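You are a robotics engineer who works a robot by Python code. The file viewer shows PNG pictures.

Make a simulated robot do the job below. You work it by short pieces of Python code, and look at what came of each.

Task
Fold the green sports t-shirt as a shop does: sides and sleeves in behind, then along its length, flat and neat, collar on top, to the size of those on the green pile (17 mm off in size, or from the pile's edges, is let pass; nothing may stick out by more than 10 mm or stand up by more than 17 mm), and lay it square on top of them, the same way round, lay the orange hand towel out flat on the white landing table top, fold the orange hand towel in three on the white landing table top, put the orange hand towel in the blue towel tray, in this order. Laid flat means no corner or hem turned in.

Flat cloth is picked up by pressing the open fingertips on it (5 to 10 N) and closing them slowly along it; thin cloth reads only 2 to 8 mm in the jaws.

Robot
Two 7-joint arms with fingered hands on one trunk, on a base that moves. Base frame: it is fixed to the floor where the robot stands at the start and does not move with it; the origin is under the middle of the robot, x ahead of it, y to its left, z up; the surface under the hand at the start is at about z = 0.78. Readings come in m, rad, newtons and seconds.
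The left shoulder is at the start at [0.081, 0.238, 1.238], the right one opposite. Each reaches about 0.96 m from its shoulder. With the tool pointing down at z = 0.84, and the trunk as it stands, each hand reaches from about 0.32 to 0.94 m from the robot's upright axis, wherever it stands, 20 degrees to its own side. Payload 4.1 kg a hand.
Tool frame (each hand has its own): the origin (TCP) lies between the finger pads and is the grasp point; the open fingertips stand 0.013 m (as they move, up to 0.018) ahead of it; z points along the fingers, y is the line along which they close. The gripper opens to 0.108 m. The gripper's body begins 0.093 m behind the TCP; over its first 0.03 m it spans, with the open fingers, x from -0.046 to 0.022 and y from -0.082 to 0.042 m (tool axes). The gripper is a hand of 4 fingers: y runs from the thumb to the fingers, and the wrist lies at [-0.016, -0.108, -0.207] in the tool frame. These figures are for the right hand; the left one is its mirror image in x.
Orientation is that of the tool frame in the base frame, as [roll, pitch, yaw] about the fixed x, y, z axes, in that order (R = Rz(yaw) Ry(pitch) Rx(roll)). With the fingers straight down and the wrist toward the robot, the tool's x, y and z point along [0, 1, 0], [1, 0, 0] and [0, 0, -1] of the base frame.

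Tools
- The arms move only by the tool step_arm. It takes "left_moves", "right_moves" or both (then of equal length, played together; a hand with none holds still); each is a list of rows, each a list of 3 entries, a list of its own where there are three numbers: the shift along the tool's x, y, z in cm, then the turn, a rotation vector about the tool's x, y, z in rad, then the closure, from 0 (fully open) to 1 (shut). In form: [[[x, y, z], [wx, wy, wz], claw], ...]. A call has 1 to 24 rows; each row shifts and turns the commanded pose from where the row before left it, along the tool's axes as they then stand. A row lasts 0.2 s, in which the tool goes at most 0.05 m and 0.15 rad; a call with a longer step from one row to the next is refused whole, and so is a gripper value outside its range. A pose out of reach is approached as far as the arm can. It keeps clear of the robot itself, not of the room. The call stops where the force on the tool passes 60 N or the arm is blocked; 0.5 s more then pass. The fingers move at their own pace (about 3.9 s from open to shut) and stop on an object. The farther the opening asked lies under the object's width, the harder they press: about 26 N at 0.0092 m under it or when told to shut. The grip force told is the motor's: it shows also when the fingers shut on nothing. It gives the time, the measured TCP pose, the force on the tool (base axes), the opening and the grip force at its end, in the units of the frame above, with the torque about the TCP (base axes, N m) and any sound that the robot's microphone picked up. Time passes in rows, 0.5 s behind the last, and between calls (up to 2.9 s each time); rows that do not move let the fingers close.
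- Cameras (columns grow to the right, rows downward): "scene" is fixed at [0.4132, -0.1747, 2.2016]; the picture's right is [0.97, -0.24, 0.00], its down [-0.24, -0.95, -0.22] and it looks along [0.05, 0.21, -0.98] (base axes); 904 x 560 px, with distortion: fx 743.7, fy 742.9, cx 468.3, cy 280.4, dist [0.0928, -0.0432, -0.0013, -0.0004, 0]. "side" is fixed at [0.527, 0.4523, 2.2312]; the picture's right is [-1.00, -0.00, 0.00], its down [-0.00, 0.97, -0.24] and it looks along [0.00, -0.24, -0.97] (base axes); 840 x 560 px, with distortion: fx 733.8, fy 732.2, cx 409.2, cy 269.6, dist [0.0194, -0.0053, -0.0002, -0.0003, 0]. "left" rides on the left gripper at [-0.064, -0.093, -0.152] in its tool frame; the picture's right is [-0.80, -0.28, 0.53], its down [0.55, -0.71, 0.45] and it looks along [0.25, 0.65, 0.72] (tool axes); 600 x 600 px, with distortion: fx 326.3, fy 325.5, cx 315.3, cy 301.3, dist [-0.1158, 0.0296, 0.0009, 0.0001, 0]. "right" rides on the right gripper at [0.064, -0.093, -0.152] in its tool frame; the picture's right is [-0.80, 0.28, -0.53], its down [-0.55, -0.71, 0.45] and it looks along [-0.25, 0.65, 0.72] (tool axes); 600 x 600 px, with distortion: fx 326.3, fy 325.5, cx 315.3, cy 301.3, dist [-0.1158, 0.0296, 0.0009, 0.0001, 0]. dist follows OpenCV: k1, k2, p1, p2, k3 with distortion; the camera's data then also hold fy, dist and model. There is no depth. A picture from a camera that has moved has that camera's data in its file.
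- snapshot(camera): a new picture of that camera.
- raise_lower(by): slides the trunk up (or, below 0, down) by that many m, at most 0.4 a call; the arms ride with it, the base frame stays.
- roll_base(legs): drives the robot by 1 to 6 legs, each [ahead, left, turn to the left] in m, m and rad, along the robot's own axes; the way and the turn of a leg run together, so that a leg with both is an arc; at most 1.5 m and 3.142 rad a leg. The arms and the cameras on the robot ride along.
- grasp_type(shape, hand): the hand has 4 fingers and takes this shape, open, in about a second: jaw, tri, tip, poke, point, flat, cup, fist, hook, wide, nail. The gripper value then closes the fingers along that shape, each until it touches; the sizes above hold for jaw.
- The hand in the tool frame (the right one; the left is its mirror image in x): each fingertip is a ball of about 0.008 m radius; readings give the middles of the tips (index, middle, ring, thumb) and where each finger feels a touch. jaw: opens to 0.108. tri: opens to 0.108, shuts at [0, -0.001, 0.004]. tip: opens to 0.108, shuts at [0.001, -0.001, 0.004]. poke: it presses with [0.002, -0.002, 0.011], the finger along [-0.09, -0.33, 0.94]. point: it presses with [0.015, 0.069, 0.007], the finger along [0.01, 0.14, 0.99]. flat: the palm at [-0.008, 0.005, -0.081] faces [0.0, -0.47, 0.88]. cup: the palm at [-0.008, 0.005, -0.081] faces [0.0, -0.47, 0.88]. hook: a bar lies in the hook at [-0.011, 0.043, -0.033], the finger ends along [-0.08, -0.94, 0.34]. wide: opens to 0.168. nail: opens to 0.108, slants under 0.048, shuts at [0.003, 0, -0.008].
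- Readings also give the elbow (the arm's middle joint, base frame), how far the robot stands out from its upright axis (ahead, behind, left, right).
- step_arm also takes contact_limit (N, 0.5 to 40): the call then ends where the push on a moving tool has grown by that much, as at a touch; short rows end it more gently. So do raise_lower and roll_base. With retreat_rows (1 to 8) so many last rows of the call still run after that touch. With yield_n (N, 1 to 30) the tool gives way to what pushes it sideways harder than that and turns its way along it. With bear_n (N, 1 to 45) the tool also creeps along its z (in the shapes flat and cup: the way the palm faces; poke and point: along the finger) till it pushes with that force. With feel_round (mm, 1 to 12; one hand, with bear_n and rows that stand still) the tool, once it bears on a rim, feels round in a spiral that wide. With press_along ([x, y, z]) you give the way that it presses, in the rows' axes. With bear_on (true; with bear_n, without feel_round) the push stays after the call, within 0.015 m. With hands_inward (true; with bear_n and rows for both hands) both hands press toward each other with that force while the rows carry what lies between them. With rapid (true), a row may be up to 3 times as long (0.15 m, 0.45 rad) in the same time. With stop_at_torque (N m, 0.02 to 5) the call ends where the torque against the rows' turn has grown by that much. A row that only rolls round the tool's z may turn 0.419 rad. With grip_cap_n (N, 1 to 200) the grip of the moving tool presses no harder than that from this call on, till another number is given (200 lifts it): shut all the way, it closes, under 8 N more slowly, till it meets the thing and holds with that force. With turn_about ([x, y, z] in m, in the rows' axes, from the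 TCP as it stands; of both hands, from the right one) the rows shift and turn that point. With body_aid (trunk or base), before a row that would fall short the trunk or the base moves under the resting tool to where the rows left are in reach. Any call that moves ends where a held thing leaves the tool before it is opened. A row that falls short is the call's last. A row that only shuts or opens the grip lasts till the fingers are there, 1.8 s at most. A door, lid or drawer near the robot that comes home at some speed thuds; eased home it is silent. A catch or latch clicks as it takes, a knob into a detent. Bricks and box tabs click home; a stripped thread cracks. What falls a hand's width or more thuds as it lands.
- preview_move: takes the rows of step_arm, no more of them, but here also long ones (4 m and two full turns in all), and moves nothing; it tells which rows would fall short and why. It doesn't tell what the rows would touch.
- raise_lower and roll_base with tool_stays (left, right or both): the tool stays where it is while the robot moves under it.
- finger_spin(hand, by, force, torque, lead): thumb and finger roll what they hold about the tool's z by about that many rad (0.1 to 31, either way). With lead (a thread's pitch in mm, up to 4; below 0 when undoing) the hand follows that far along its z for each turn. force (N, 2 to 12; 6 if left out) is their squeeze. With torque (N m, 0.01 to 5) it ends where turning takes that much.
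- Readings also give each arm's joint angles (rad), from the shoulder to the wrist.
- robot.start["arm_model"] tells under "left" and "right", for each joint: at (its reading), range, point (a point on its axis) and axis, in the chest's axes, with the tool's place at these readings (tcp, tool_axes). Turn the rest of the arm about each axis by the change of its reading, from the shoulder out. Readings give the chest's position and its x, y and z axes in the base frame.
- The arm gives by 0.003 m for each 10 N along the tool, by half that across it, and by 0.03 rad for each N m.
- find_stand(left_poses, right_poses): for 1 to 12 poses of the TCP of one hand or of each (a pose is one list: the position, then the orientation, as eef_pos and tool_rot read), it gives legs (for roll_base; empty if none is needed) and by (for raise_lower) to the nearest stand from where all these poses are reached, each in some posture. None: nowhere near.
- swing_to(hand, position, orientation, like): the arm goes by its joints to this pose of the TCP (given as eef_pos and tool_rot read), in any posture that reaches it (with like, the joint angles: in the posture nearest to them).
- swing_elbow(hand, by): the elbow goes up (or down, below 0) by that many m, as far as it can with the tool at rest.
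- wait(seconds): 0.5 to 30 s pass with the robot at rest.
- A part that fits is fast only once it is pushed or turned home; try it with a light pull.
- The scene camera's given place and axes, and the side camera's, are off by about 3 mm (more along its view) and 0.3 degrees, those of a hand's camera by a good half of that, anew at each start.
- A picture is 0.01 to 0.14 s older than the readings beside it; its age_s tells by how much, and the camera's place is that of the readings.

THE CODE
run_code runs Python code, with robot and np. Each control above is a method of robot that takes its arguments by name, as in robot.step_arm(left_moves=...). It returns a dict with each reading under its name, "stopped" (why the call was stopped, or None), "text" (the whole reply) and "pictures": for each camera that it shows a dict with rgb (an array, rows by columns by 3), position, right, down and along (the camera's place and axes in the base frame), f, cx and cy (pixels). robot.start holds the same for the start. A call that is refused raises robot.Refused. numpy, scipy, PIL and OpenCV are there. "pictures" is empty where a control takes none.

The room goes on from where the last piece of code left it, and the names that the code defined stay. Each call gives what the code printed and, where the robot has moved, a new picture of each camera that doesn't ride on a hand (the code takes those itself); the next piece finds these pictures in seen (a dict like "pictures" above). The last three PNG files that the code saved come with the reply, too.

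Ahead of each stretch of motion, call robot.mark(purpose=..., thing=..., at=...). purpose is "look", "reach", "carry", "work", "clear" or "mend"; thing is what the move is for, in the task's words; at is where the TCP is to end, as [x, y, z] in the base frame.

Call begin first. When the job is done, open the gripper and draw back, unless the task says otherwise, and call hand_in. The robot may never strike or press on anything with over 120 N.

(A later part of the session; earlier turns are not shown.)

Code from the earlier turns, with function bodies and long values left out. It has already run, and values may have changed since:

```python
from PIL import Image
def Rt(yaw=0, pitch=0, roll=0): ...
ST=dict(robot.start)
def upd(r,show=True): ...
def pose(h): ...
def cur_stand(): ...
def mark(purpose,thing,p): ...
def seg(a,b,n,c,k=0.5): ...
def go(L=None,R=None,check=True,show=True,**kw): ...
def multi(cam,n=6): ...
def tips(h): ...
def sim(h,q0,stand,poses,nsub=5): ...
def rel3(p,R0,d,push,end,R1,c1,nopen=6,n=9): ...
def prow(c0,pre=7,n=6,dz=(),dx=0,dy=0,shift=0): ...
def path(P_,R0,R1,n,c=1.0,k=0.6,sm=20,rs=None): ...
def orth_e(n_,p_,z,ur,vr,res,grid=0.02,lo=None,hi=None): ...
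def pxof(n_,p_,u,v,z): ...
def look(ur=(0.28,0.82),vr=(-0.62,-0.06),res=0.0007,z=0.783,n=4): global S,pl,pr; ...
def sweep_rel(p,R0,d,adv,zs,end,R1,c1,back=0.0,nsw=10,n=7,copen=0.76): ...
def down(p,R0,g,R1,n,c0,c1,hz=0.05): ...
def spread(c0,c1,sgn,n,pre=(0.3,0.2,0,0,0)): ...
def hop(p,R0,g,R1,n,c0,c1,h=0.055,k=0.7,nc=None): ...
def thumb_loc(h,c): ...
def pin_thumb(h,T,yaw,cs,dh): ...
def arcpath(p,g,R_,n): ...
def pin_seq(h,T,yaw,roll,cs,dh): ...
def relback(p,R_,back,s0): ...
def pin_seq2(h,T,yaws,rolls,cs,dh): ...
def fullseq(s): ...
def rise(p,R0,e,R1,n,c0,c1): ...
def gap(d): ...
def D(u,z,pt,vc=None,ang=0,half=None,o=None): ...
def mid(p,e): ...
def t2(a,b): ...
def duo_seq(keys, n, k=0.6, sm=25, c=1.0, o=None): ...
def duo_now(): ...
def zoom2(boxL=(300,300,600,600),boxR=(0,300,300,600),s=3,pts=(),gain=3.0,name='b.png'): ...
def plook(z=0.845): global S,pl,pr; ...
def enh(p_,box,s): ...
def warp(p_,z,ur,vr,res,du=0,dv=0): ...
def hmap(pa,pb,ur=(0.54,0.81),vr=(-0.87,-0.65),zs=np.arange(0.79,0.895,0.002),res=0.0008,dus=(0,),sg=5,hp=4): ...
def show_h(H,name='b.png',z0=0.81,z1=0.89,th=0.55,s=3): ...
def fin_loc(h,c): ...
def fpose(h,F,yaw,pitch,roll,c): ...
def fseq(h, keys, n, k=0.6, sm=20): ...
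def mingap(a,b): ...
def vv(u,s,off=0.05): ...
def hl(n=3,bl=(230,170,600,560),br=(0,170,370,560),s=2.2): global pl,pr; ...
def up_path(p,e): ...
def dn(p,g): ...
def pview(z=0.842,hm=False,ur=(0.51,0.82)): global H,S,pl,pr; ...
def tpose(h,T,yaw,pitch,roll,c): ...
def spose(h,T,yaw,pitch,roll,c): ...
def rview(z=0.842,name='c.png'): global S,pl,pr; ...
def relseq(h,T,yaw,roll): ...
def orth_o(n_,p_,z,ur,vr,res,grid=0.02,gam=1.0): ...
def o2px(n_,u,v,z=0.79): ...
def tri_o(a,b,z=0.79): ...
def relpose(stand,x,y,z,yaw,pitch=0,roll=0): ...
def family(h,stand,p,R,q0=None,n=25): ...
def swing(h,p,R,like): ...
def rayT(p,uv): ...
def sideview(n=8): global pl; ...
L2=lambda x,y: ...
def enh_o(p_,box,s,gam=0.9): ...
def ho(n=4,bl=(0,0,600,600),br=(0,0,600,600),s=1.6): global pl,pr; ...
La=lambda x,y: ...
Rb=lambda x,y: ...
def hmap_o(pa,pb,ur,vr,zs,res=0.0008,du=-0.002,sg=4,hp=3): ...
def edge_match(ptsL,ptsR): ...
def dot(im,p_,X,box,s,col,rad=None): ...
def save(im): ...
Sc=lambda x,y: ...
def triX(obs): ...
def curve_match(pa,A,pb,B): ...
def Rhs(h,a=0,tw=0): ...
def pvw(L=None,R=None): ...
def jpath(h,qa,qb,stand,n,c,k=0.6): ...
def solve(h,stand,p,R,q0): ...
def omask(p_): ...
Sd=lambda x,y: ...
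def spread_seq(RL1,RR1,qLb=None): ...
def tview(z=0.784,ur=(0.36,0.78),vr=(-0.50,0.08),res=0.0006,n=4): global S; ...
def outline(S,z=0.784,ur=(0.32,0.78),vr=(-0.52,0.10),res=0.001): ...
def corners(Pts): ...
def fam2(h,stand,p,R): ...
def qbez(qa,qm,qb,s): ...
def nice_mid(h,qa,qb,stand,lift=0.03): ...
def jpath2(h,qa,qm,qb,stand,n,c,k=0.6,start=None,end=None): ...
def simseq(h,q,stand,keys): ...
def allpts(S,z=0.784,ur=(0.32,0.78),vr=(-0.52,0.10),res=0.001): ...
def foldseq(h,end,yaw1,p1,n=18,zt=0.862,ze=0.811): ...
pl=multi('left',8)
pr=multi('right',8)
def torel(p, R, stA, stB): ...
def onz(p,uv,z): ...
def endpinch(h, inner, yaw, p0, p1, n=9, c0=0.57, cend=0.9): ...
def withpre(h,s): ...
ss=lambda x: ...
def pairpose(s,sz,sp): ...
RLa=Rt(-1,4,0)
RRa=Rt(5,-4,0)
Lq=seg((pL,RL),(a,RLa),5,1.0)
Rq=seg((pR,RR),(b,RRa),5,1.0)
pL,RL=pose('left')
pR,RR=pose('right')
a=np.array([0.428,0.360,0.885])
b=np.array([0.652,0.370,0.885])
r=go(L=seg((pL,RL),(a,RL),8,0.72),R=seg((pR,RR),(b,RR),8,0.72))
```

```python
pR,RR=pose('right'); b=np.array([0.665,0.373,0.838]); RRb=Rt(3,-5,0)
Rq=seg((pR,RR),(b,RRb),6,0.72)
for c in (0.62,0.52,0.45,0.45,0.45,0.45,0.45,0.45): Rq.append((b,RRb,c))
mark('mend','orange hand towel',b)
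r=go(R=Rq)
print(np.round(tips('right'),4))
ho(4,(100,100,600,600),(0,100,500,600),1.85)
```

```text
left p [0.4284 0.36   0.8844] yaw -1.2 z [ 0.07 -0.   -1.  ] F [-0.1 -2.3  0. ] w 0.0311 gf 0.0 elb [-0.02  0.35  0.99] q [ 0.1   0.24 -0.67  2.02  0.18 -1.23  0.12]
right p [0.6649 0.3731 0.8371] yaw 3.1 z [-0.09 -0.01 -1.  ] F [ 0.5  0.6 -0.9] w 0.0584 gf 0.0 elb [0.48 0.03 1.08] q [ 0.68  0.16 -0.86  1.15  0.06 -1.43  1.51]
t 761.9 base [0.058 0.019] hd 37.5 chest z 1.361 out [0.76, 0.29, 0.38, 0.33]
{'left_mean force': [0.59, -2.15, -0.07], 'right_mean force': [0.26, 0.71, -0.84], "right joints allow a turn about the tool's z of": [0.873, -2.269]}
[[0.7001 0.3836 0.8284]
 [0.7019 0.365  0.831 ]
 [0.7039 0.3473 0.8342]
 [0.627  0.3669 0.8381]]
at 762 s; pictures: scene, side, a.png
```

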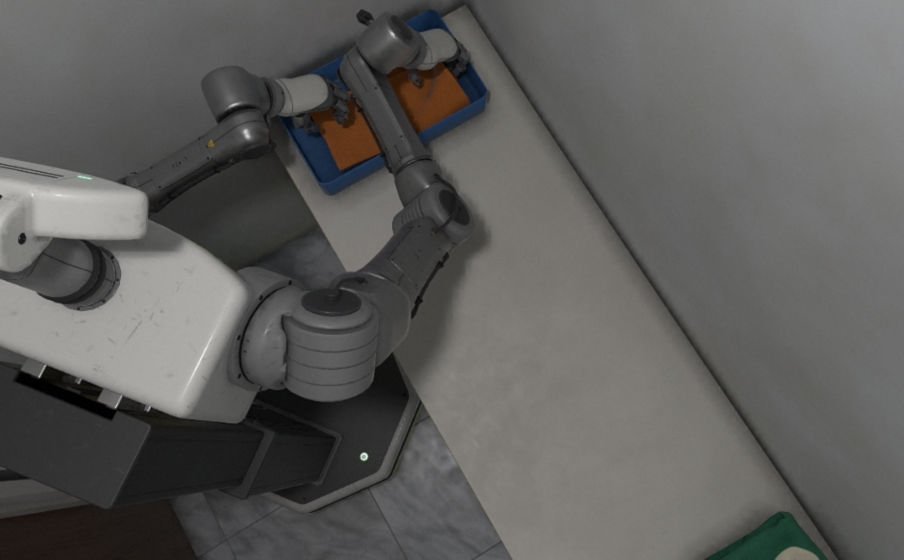

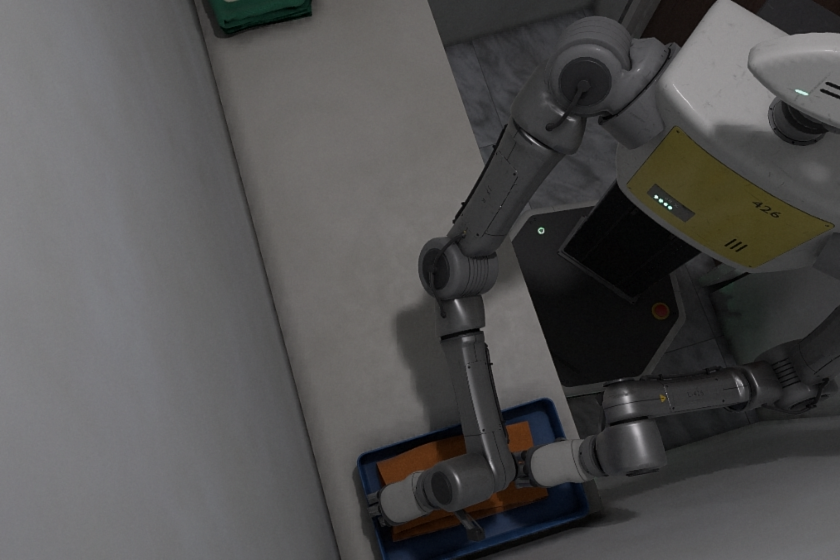

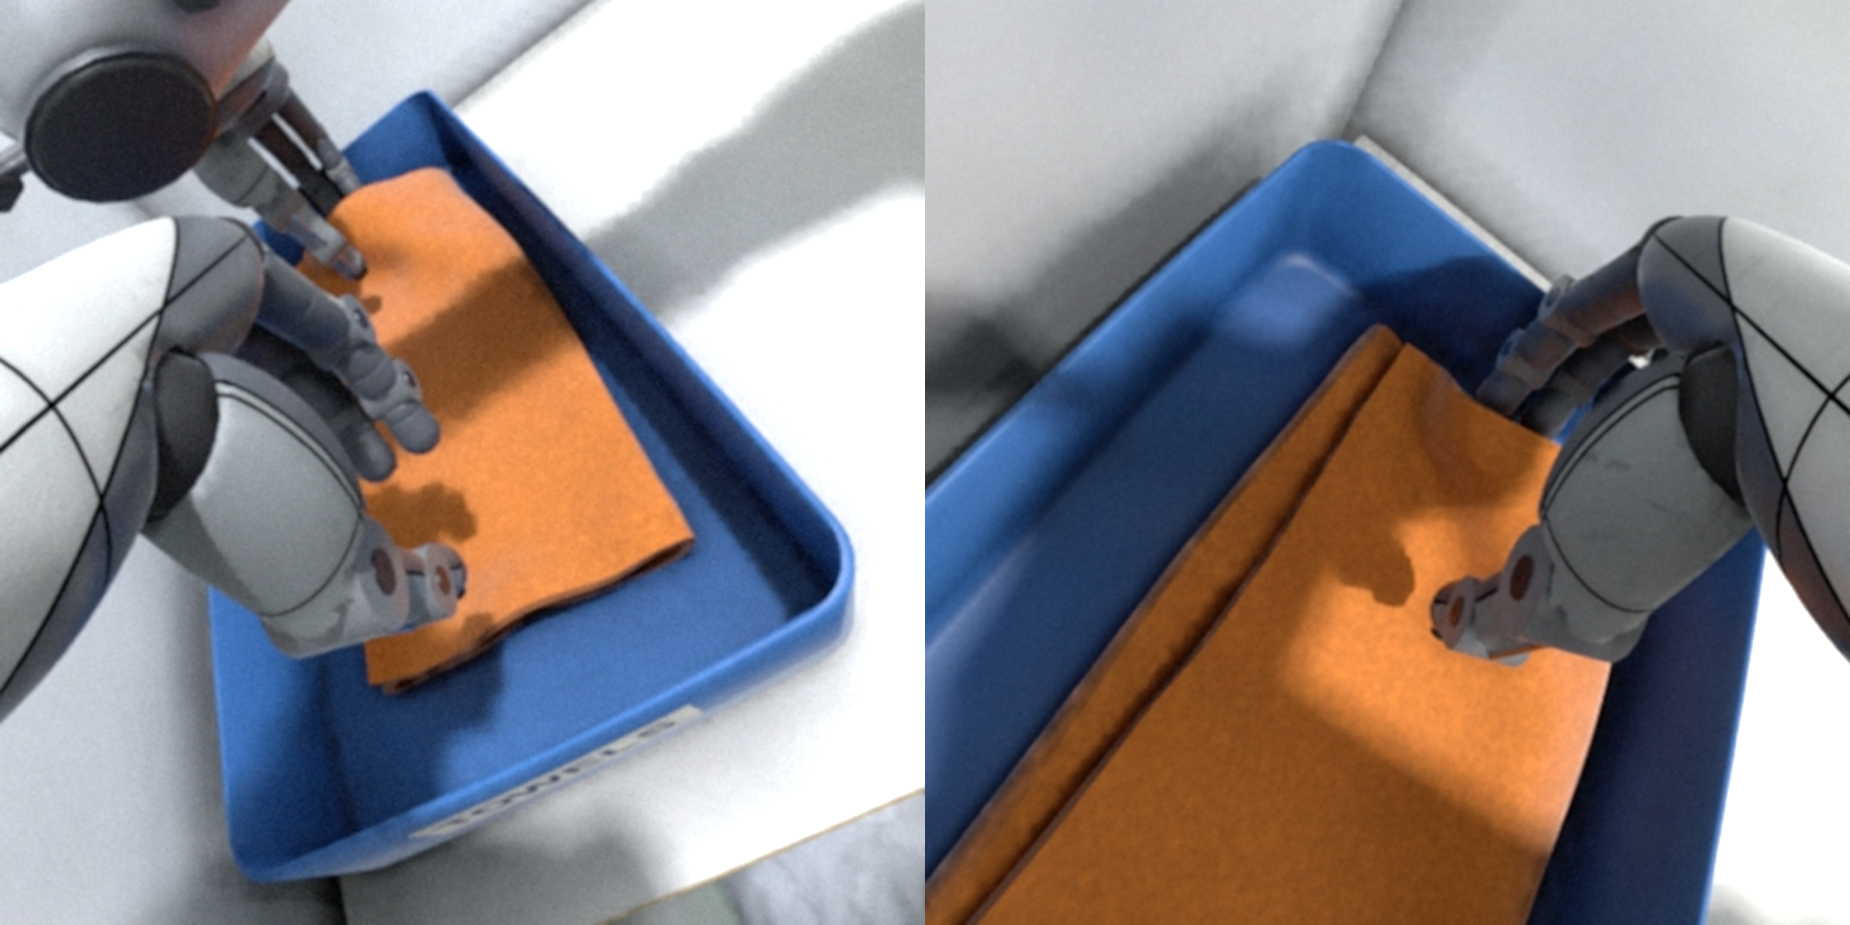

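```python
pR,RR=pose('right'); n=10
Rq=[]
for i in range(n):
    t=(i+1)/n; z=pR[2]+0.058*ss(t); du=0.003*ss(t/0.4)+0.017*ss((t-0.45)/0.55)
    Rq.append((np.array([pR[0]+du,pR[1]-0.004*ss(t),z]),Rt(3,-5+7*ss(t/0.6),0),0.45-0.15*ss((t-0.4)/0.6)))
mark('clear','orange hand towel',Rq[-1][0])
r=go(R=Rq)
ho(4,(100,100,600,600),(0,100,500,600),1.85)
```

```text
left p [0.4285 0.36   0.8844] yaw -1.2 z [ 0.07 -0.   -1.  ] F [-0.1 -2.3 -0.1] w 0.0311 gf 0.0 elb [-0.02  0.35  0.99] q [ 0.1   0.24 -0.67  2.02  0.18 -1.23  0.12]
right p [0.6852 0.3693 0.8951] yaw 3.1 z [ 0.03  0.01 -1.  ] F [ 0.4 -0.4 -1.7] w 0.0773 gf 0.0 elb [0.49 0.01 1.08] q [ 0.69  0.22 -0.86  1.3  -0.02 -1.53  1.52]
t 764.2 base [0.058 0.019] hd 37.5 chest z 1.3609 out [0.77, 0.29, 0.38, 0.35]
{"right joints allow a turn about the tool's z of": [1.047, -2.618]}
at 764 s; pictures: scene, side, a.png
```

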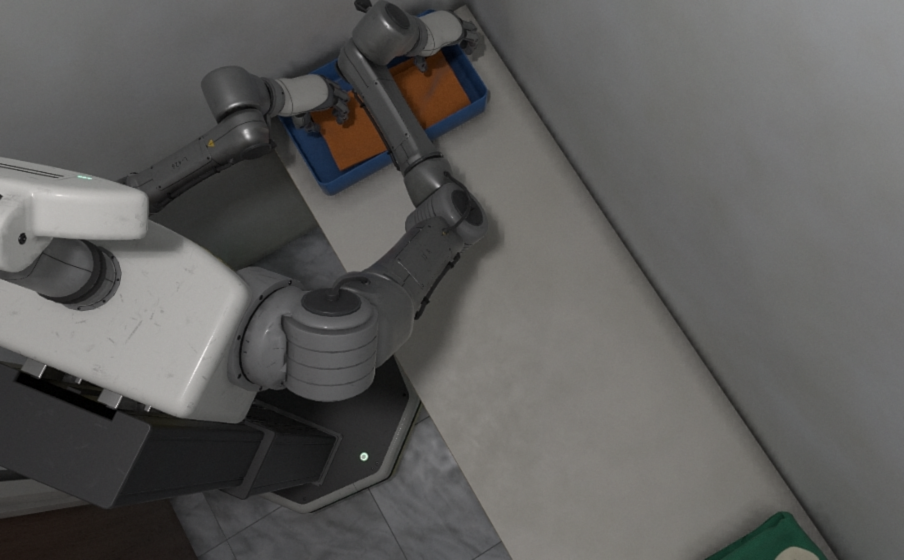

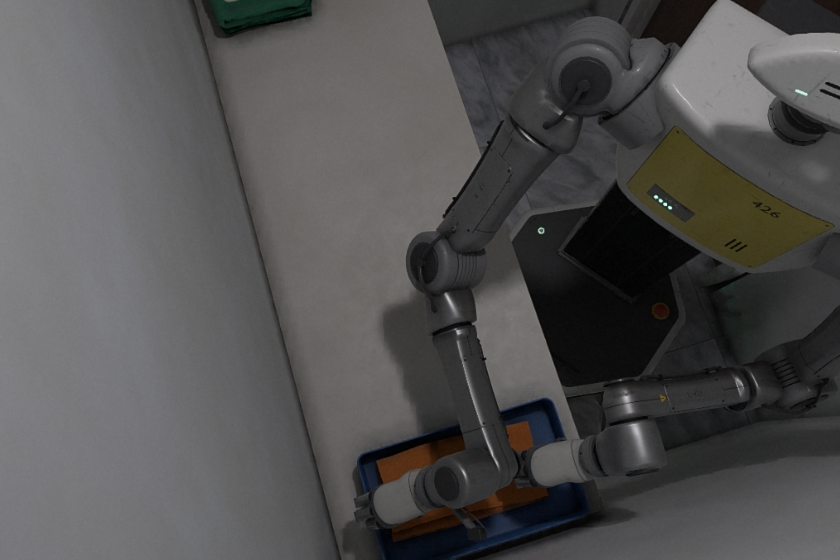

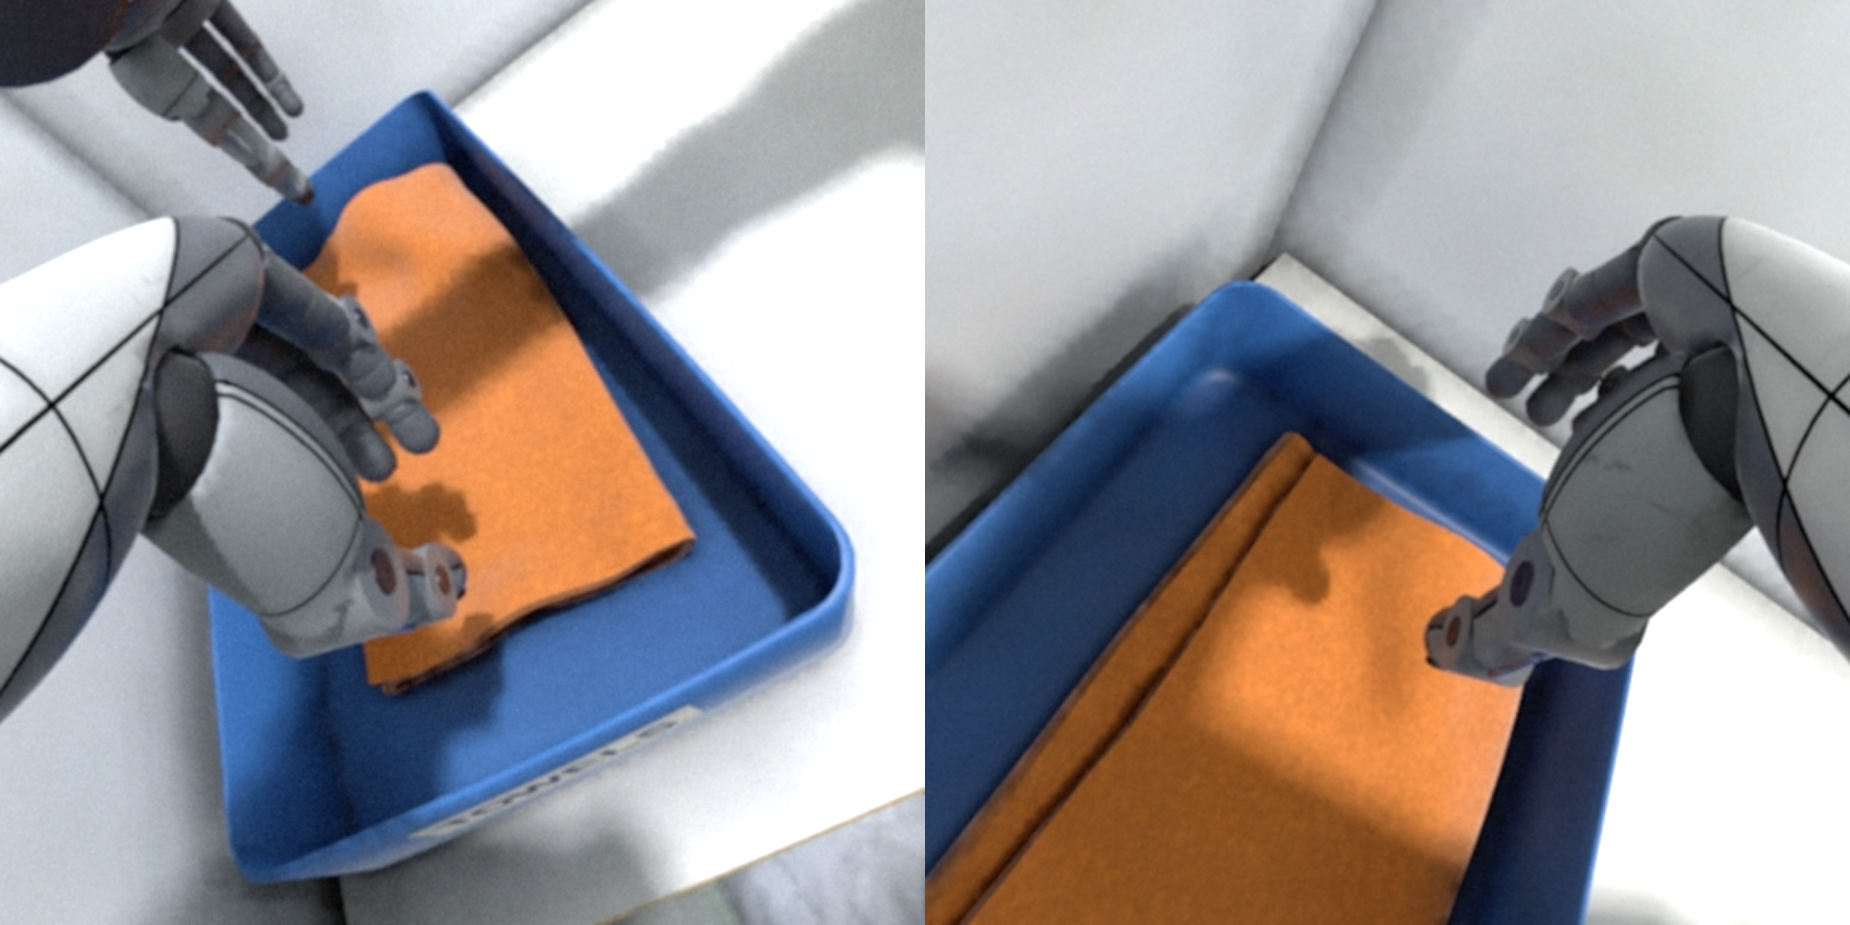

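```python
def onu(p,uv,u):
    o,d=rayT(p,uv); return o+d*(u-o[0])/d[0]
for px in [(308,268),(325,245),(345,207),(360,192),(385,181),(415,168),(442,165)]:
    uv=(px[0]/1.85+100,px[1]/1.85+100); print(px,[np.round(onu(pl,uv,u),3) for u in (0.70,0.68)])
for px in [(1290,433),(1318,454),(1390,502),(1460,535),(1505,567)]:
    uv=((px[0]-925)/1.85,px[1]/1.85+100); print(px,[np.round(onz(pr,uv,z),3) for z in (0.795,0.815)])
S={n_:multi(n_,4) for n_ in('scene','side')}
Image.fromarray(np.hstack([enh_o(pl,(230,150,430,350),4.6),enh_o(pr,(140,290,340,490),4.6)])).save('a.png')
save(np.hstack([orth_o(n_,S[n_],0.795,(0.33,0.76),(0.24,0.50),0.0005) for n_ in('scene','side')]))
```

```text
(308, 268) [array([0.7  , 0.411, 0.807]), array([0.68 , 0.405, 0.819])]
(325, 245) [array([0.7  , 0.39 , 0.813]), array([0.68 , 0.385, 0.825])]
(345, 207) [array([0.7  , 0.361, 0.827]), array([0.68 , 0.357, 0.838])]
(360, 192) [array([0.7  , 0.346, 0.829]), array([0.68 , 0.343, 0.839])]
(385, 181) [array([0.7  , 0.328, 0.823]), array([0.68 , 0.326, 0.834])]
(415, 168) [array([0.7  , 0.306, 0.817]), array([0.68 , 0.306, 0.828])]
(442, 165) [array([0.7  , 0.29 , 0.806]), array([0.68 , 0.291, 0.818])]
(1290, 433) [array([0.716, 0.433, 0.795]), array([0.705, 0.433, 0.815])]
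(1318, 454) [array([0.715, 0.418, 0.795]), array([0.705, 0.419, 0.815])]
(1390, 502) [array([0.715, 0.379, 0.795]), array([0.704, 0.383, 0.815])]
(1460, 535) [array([0.72 , 0.341, 0.795]), array([0.709, 0.348, 0.815])]
(1505, 567) [array([0.719, 0.314, 0.795]), array([0.708, 0.323, 0.815])]
at 764 s; pictures: a.png, p026.png
```

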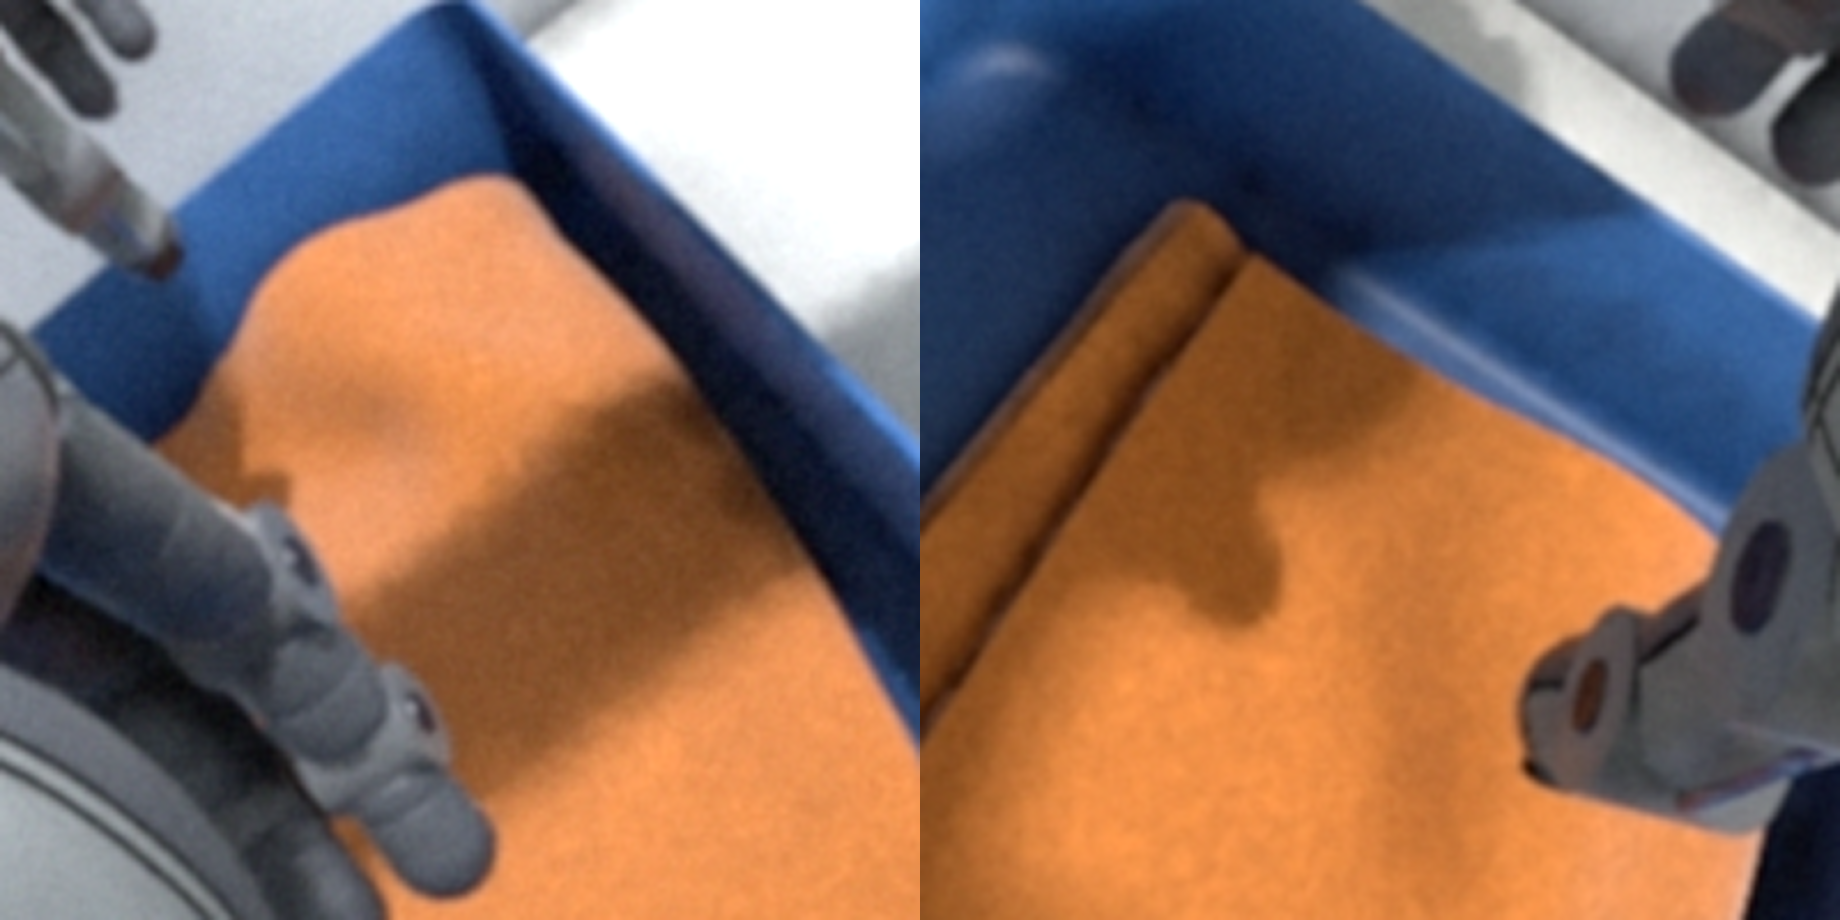

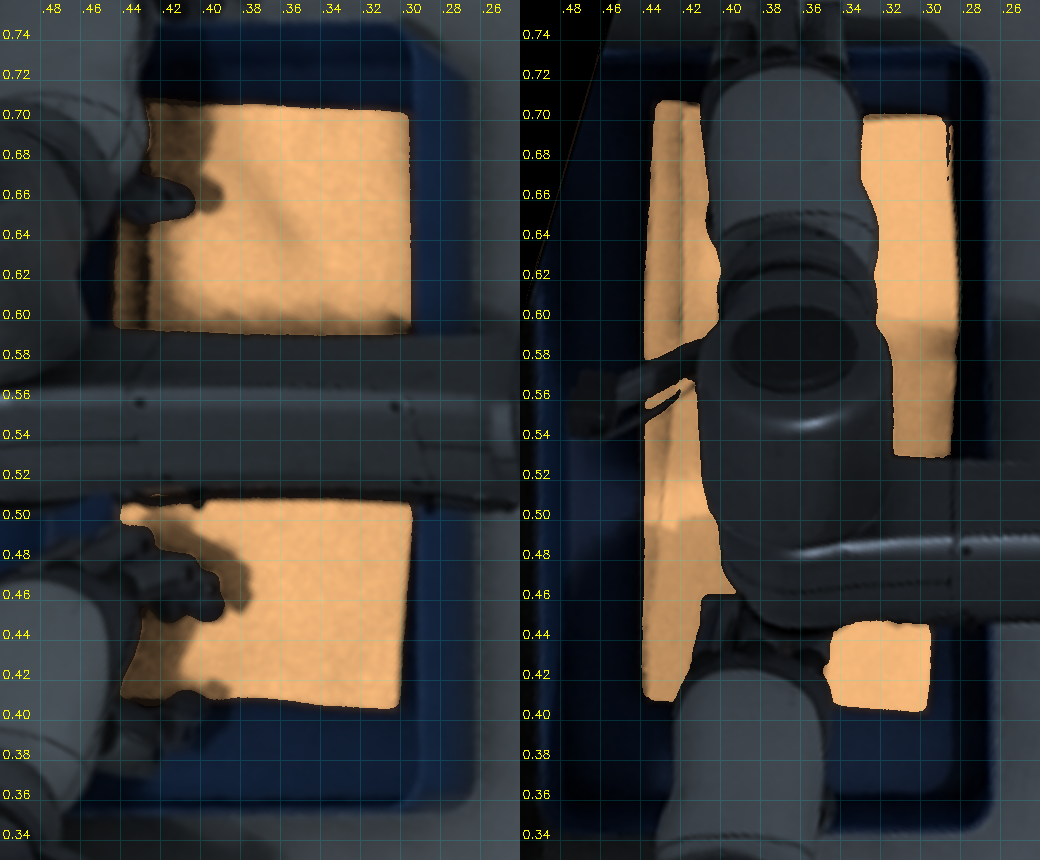

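```python
pL,RL=pose('left'); pR,RR=pose('right'); st=cur_stand()
aL=np.array([0.345,0.30,0.915]); RaL=Rt(10,0,0)
gP=np.array([0.676,0.355,0.812]); RP=Rt(2,11,0)
n=13
Lq=path([pL,pL+[-0.02,-0.015,0.025],aL],RL,RaL,9,c=np.linspace(0.66,0.2,9)); Lq+= [(aL,RaL,c) for c in (0.14,0.08,0.02,0.0)]
Rq=[]
for i in range(n):
    t=(i+1)/n; s=ss(t/0.6); sz=ss((t-0.35)/0.65)
    Rq.append((pR+(gP-pR)*np.array([s,s,sz]),Rt(3-s,2+9*s,0),min(0.88,0.3+0.075*(i+1))))
print(pvw(Lq,Rq))
for h,sq in(('left',Lq),('right',Rq)):
    q1,e,el,wr,mg=sim(h,np.array(ST[h+'_joint angles']),st,[(p,R__) for p,R__,c in sq],nsub=2); print(h,np.round(q1,2),e,mg,'elbow vmax %.3f'%el[:,1].max(),np.round(el[-1],2))
for p,R__,c in Rq: print(np.round(p,3),round(c,2),np.round(p+R__@fin_loc('right',c),3))
```

```text
every row is in reach
left [-0.1   0.17 -0.79  2.27 -0.13 -1.47  0.28] 0.00017711914942603632 0.2383461910847373 elbow vmax 0.349 [-0.07  0.28  0.98]
right [ 0.62  0.18 -1.01  1.1  -0.22 -1.37  1.73] 8.648922019390509e-05 0.45174971836354016 elbow vmax 0.017 [0.47 0.01 1.05]
[0.685 0.369 0.895] 0.38 [0.727 0.361 0.893]
[0.684 0.367 0.895] 0.45 [0.722 0.359 0.893]
[0.682 0.365 0.895] 0.52 [0.716 0.356 0.894]
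[0.68  0.362 0.895] 0.6 [0.711 0.353 0.895]
[0.679 0.359 0.894] 0.68 [0.705 0.35  0.894]
[0.677 0.357 0.889] 0.75 [0.699 0.348 0.888]
[0.676 0.355 0.878] 0.82 [0.695 0.346 0.878]
[0.676 0.355 0.865] 0.88 [0.691 0.346 0.864]
[0.676 0.355 0.85 ] 0.88 [0.691 0.346 0.849]
[0.676 0.355 0.836] 0.88 [0.691 0.346 0.835]
[0.676 0.355 0.824] 0.88 [0.691 0.346 0.823]
[0.676 0.355 0.815] 0.88 [0.691 0.346 0.814]
[0.676 0.355 0.812] 0.88 [0.691 0.346 0.811]
at 764 s; pictures: scene, side
```

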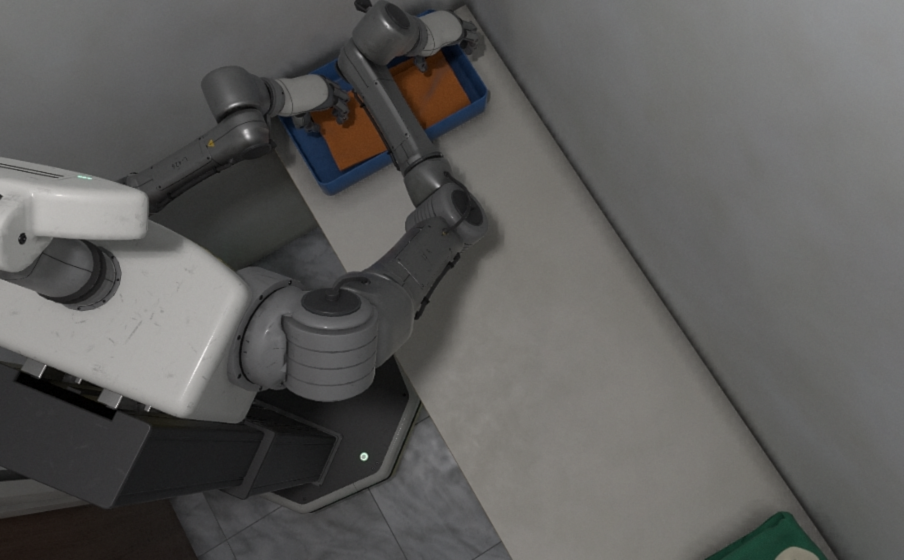

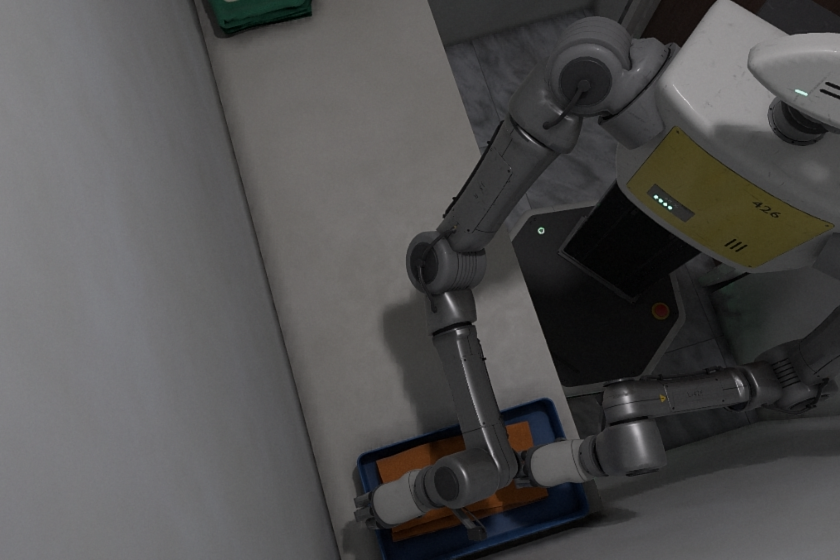

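```python
gP=np.array([0.670,0.356,0.811]); RP=Rt(2,6,0); n=14
Lq=path([pL,pL+[-0.02,-0.015,0.025],aL],RL,RaL,9,c=np.linspace(0.66,0.3,9)); Lq+= [(aL,RaL,c) for c in (0.24,0.18,0.12,0.06,0.0)]
Rq=[]
for i in range(n):
    t=(i+1)/n; s=ss(t/0.55); sz=ss((t-0.35)/0.65)
    Rq.append((pR+(gP-pR)*np.array([s,s,sz]),Rt(3-s,2+4*s,0),min(0.74,0.3+0.11*(i+1))))
mark('work','orange hand towel',gP)
r=go(L=Lq,R=Rq)
if not r.get('stopped'):
    r=upd(robot.step_arm(right_moves=[[[0,0,0.2],[0,0,0],0.74]]+[[[0,0,0],[0,0,0],0.74]]*5,bear_n=4.5))
ho(4,(100,100,600,600),(0,100,500,600),1.85)
```

```text
left p [0.3445 0.3003 0.9159] yaw 10.1 z [-0.   -0.01 -1.  ] F [-2.  -0.8 -0.4] w 0.1026 gf 0.1 elb [-0.07  0.3   0.98] q [-0.07  0.22 -0.83  2.27 -0.12 -1.46  0.36]
right p [0.67   0.3559 0.8119] yaw 2.0 z [ 0.11  0.   -0.99] F [-0.7  0.8  1.1] w 0.0283 gf 0.0 elb [0.47 0.01 1.06] q [ 0.62  0.18 -0.97  1.12 -0.16 -1.37  1.68]
t 767.5 base [0.058 0.019] hd 37.5 chest z 1.3611 out [0.74, 0.29, 0.38, 0.34]
{"left joints allow a turn about the tool's z of": [5.585, -0.698], "right joints allow a turn about the tool's z of": [0.873, -1.571]}
left p [0.3447 0.3003 0.9159] yaw 10.1 z [-0.   -0.01 -1.  ] F [-2.1 -0.8 -0.4] w 0.106 gf 0.0 elb [-0.07  0.3   0.98] q [-0.07  0.22 -0.83  2.27 -0.12 -1.46  0.36]
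right p [0.6706 0.3555 0.8088] yaw 2.0 z [ 0.11 -0.   -0.99] F [-0.3  0.9  1.6] w 0.0269 gf 4.7 elb [0.46 0.01 1.06] q [ 0.62  0.17 -0.97  1.1  -0.16 -1.36  1.69]
t 769.2 base [0.058 0.019] hd 37.4 chest z 1.361 out [0.74, 0.29, 0.38, 0.34]
{'left_mean force': [-1.8, -1.35, -0.37], 'right_mean force': [-1.29, 0.57, 2.81], "right joints allow a turn about the tool's z of": [0.873, -1.571]}
at 769 s; pictures: scene, side, a.png
```

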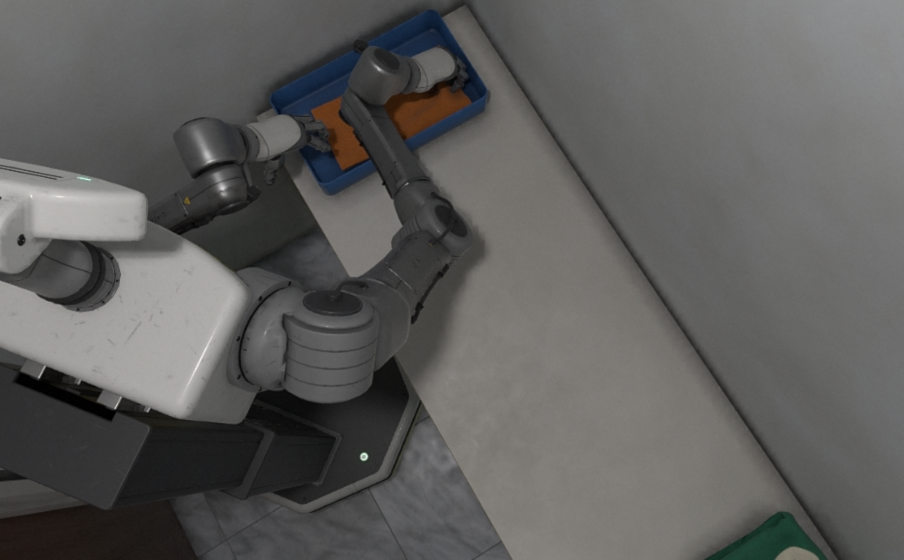

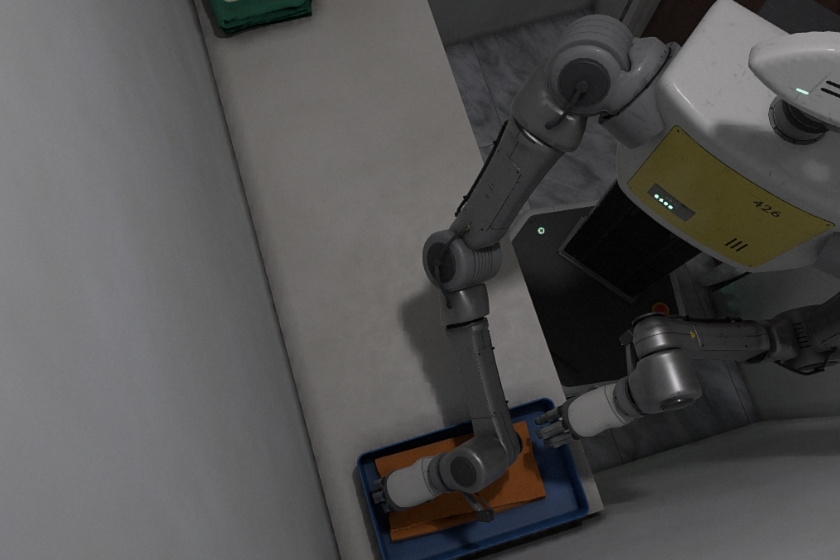

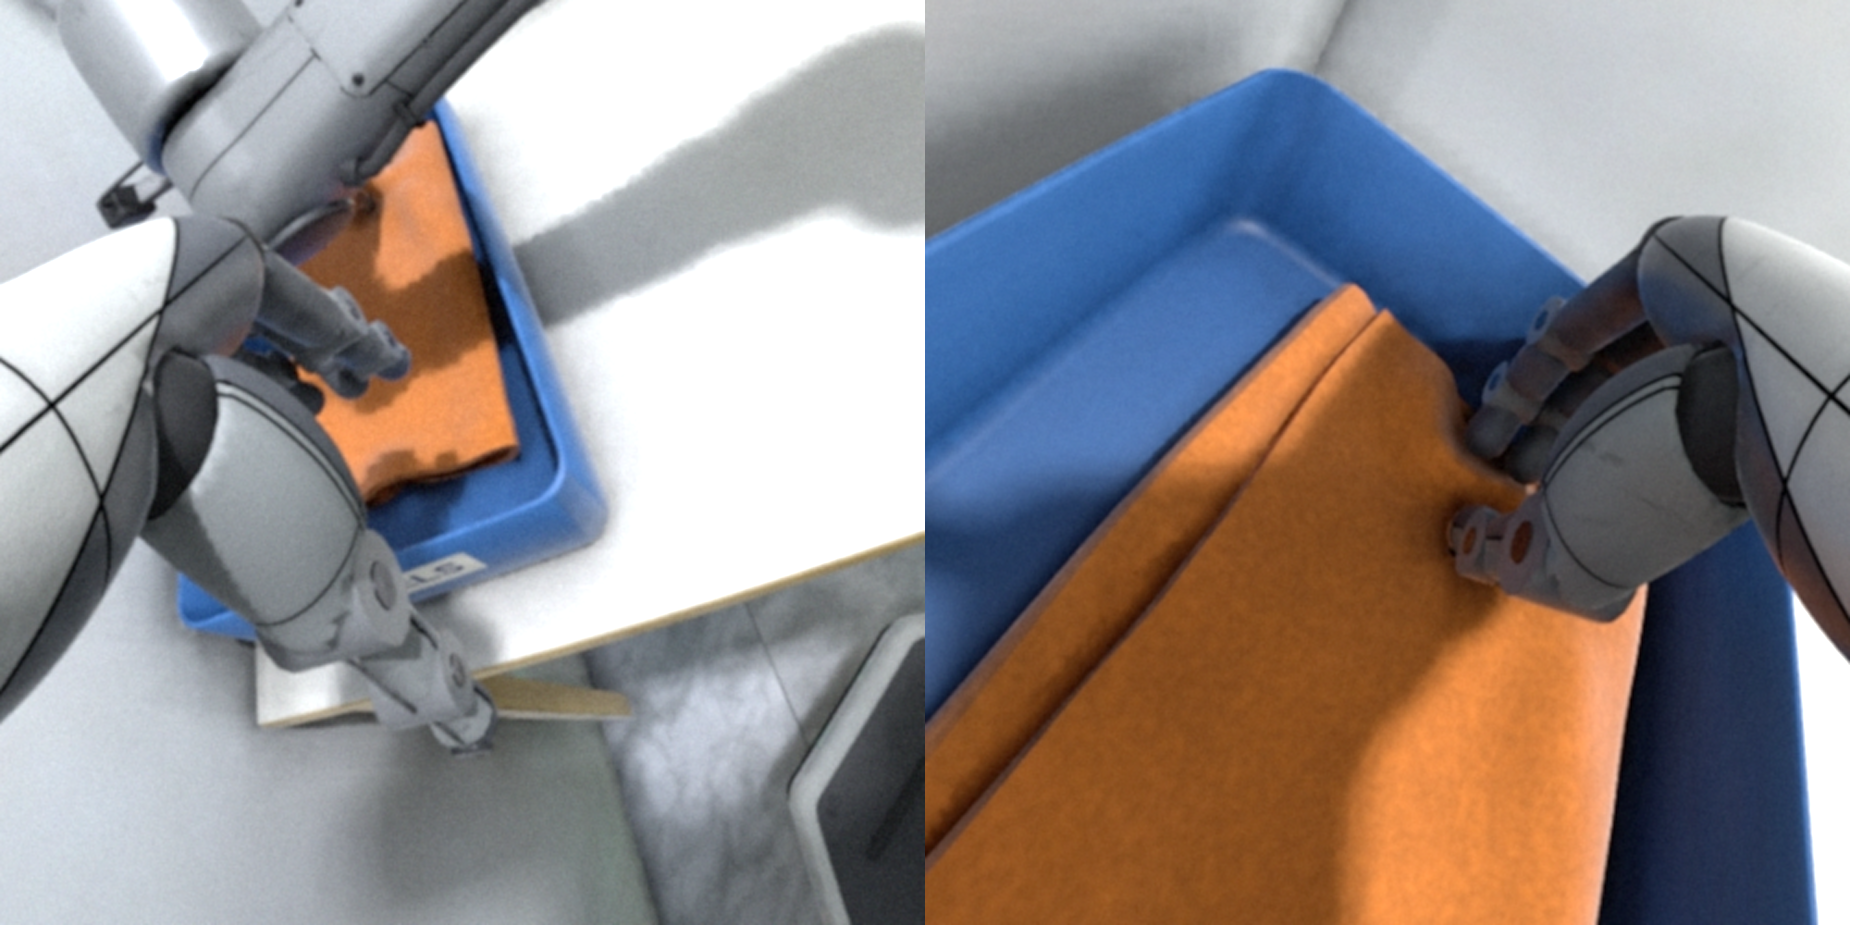

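```python
pR,RR=pose('right')
Rq=[(pR+[-0.001,0,0.001],RR,0.66),(pR+[-0.003,0,0.003],RR,0.58),(pR+[-0.005,0,0.006],RR,0.55),(pR+[-0.006,0,0.011],RR,0.55)]
b=np.array([0.665,0.35,0.895])
Rq+=[(p,R__,c) for (p,R__,_),c in zip(seg((Rq[-1][0],RR),(b,Rt(4,0,0)),8,0.5),(0.55,0.55,0.55,0.52,0.47,0.42,0.37,0.33))]
mark('clear','orange hand towel',b)
r=go(R=Rq)
ho(4,(100,100,600,600),(0,100,500,600),1.85)
S={n_:multi(n_,4) for n_ in('scene','side')}
save(np.hstack([orth_o(n_,S[n_],0.795,(0.33,0.76),(0.24,0.50),0.0005) for n_ in('scene','side')]))
```

```text
left p [0.3447 0.3002 0.9159] yaw 10.1 z [-0.   -0.01 -1.  ] F [-2.2 -0.8 -0.1] w 0.106 gf 0.0 elb [-0.07  0.3   0.98] q [-0.07  0.22 -0.83  2.27 -0.12 -1.46  0.36]
right p [0.665  0.3499 0.894 ] yaw 3.7 z [-0. -0. -1.] F [ 0.5 -0.7 -1.4] w 0.0724 gf 0.1 elb [ 0.49 -0.    1.07] q [ 0.64  0.24 -0.85  1.4  -0.01 -1.58  1.5 ]
t 772.4 base [0.058 0.019] hd 37.5 chest z 1.3612 out [0.74, 0.29, 0.38, 0.36]
{"right joints allow a turn about the tool's z of": [1.396, -2.793]}
at 772 s; pictures: scene, side, a.png, p027.png
```

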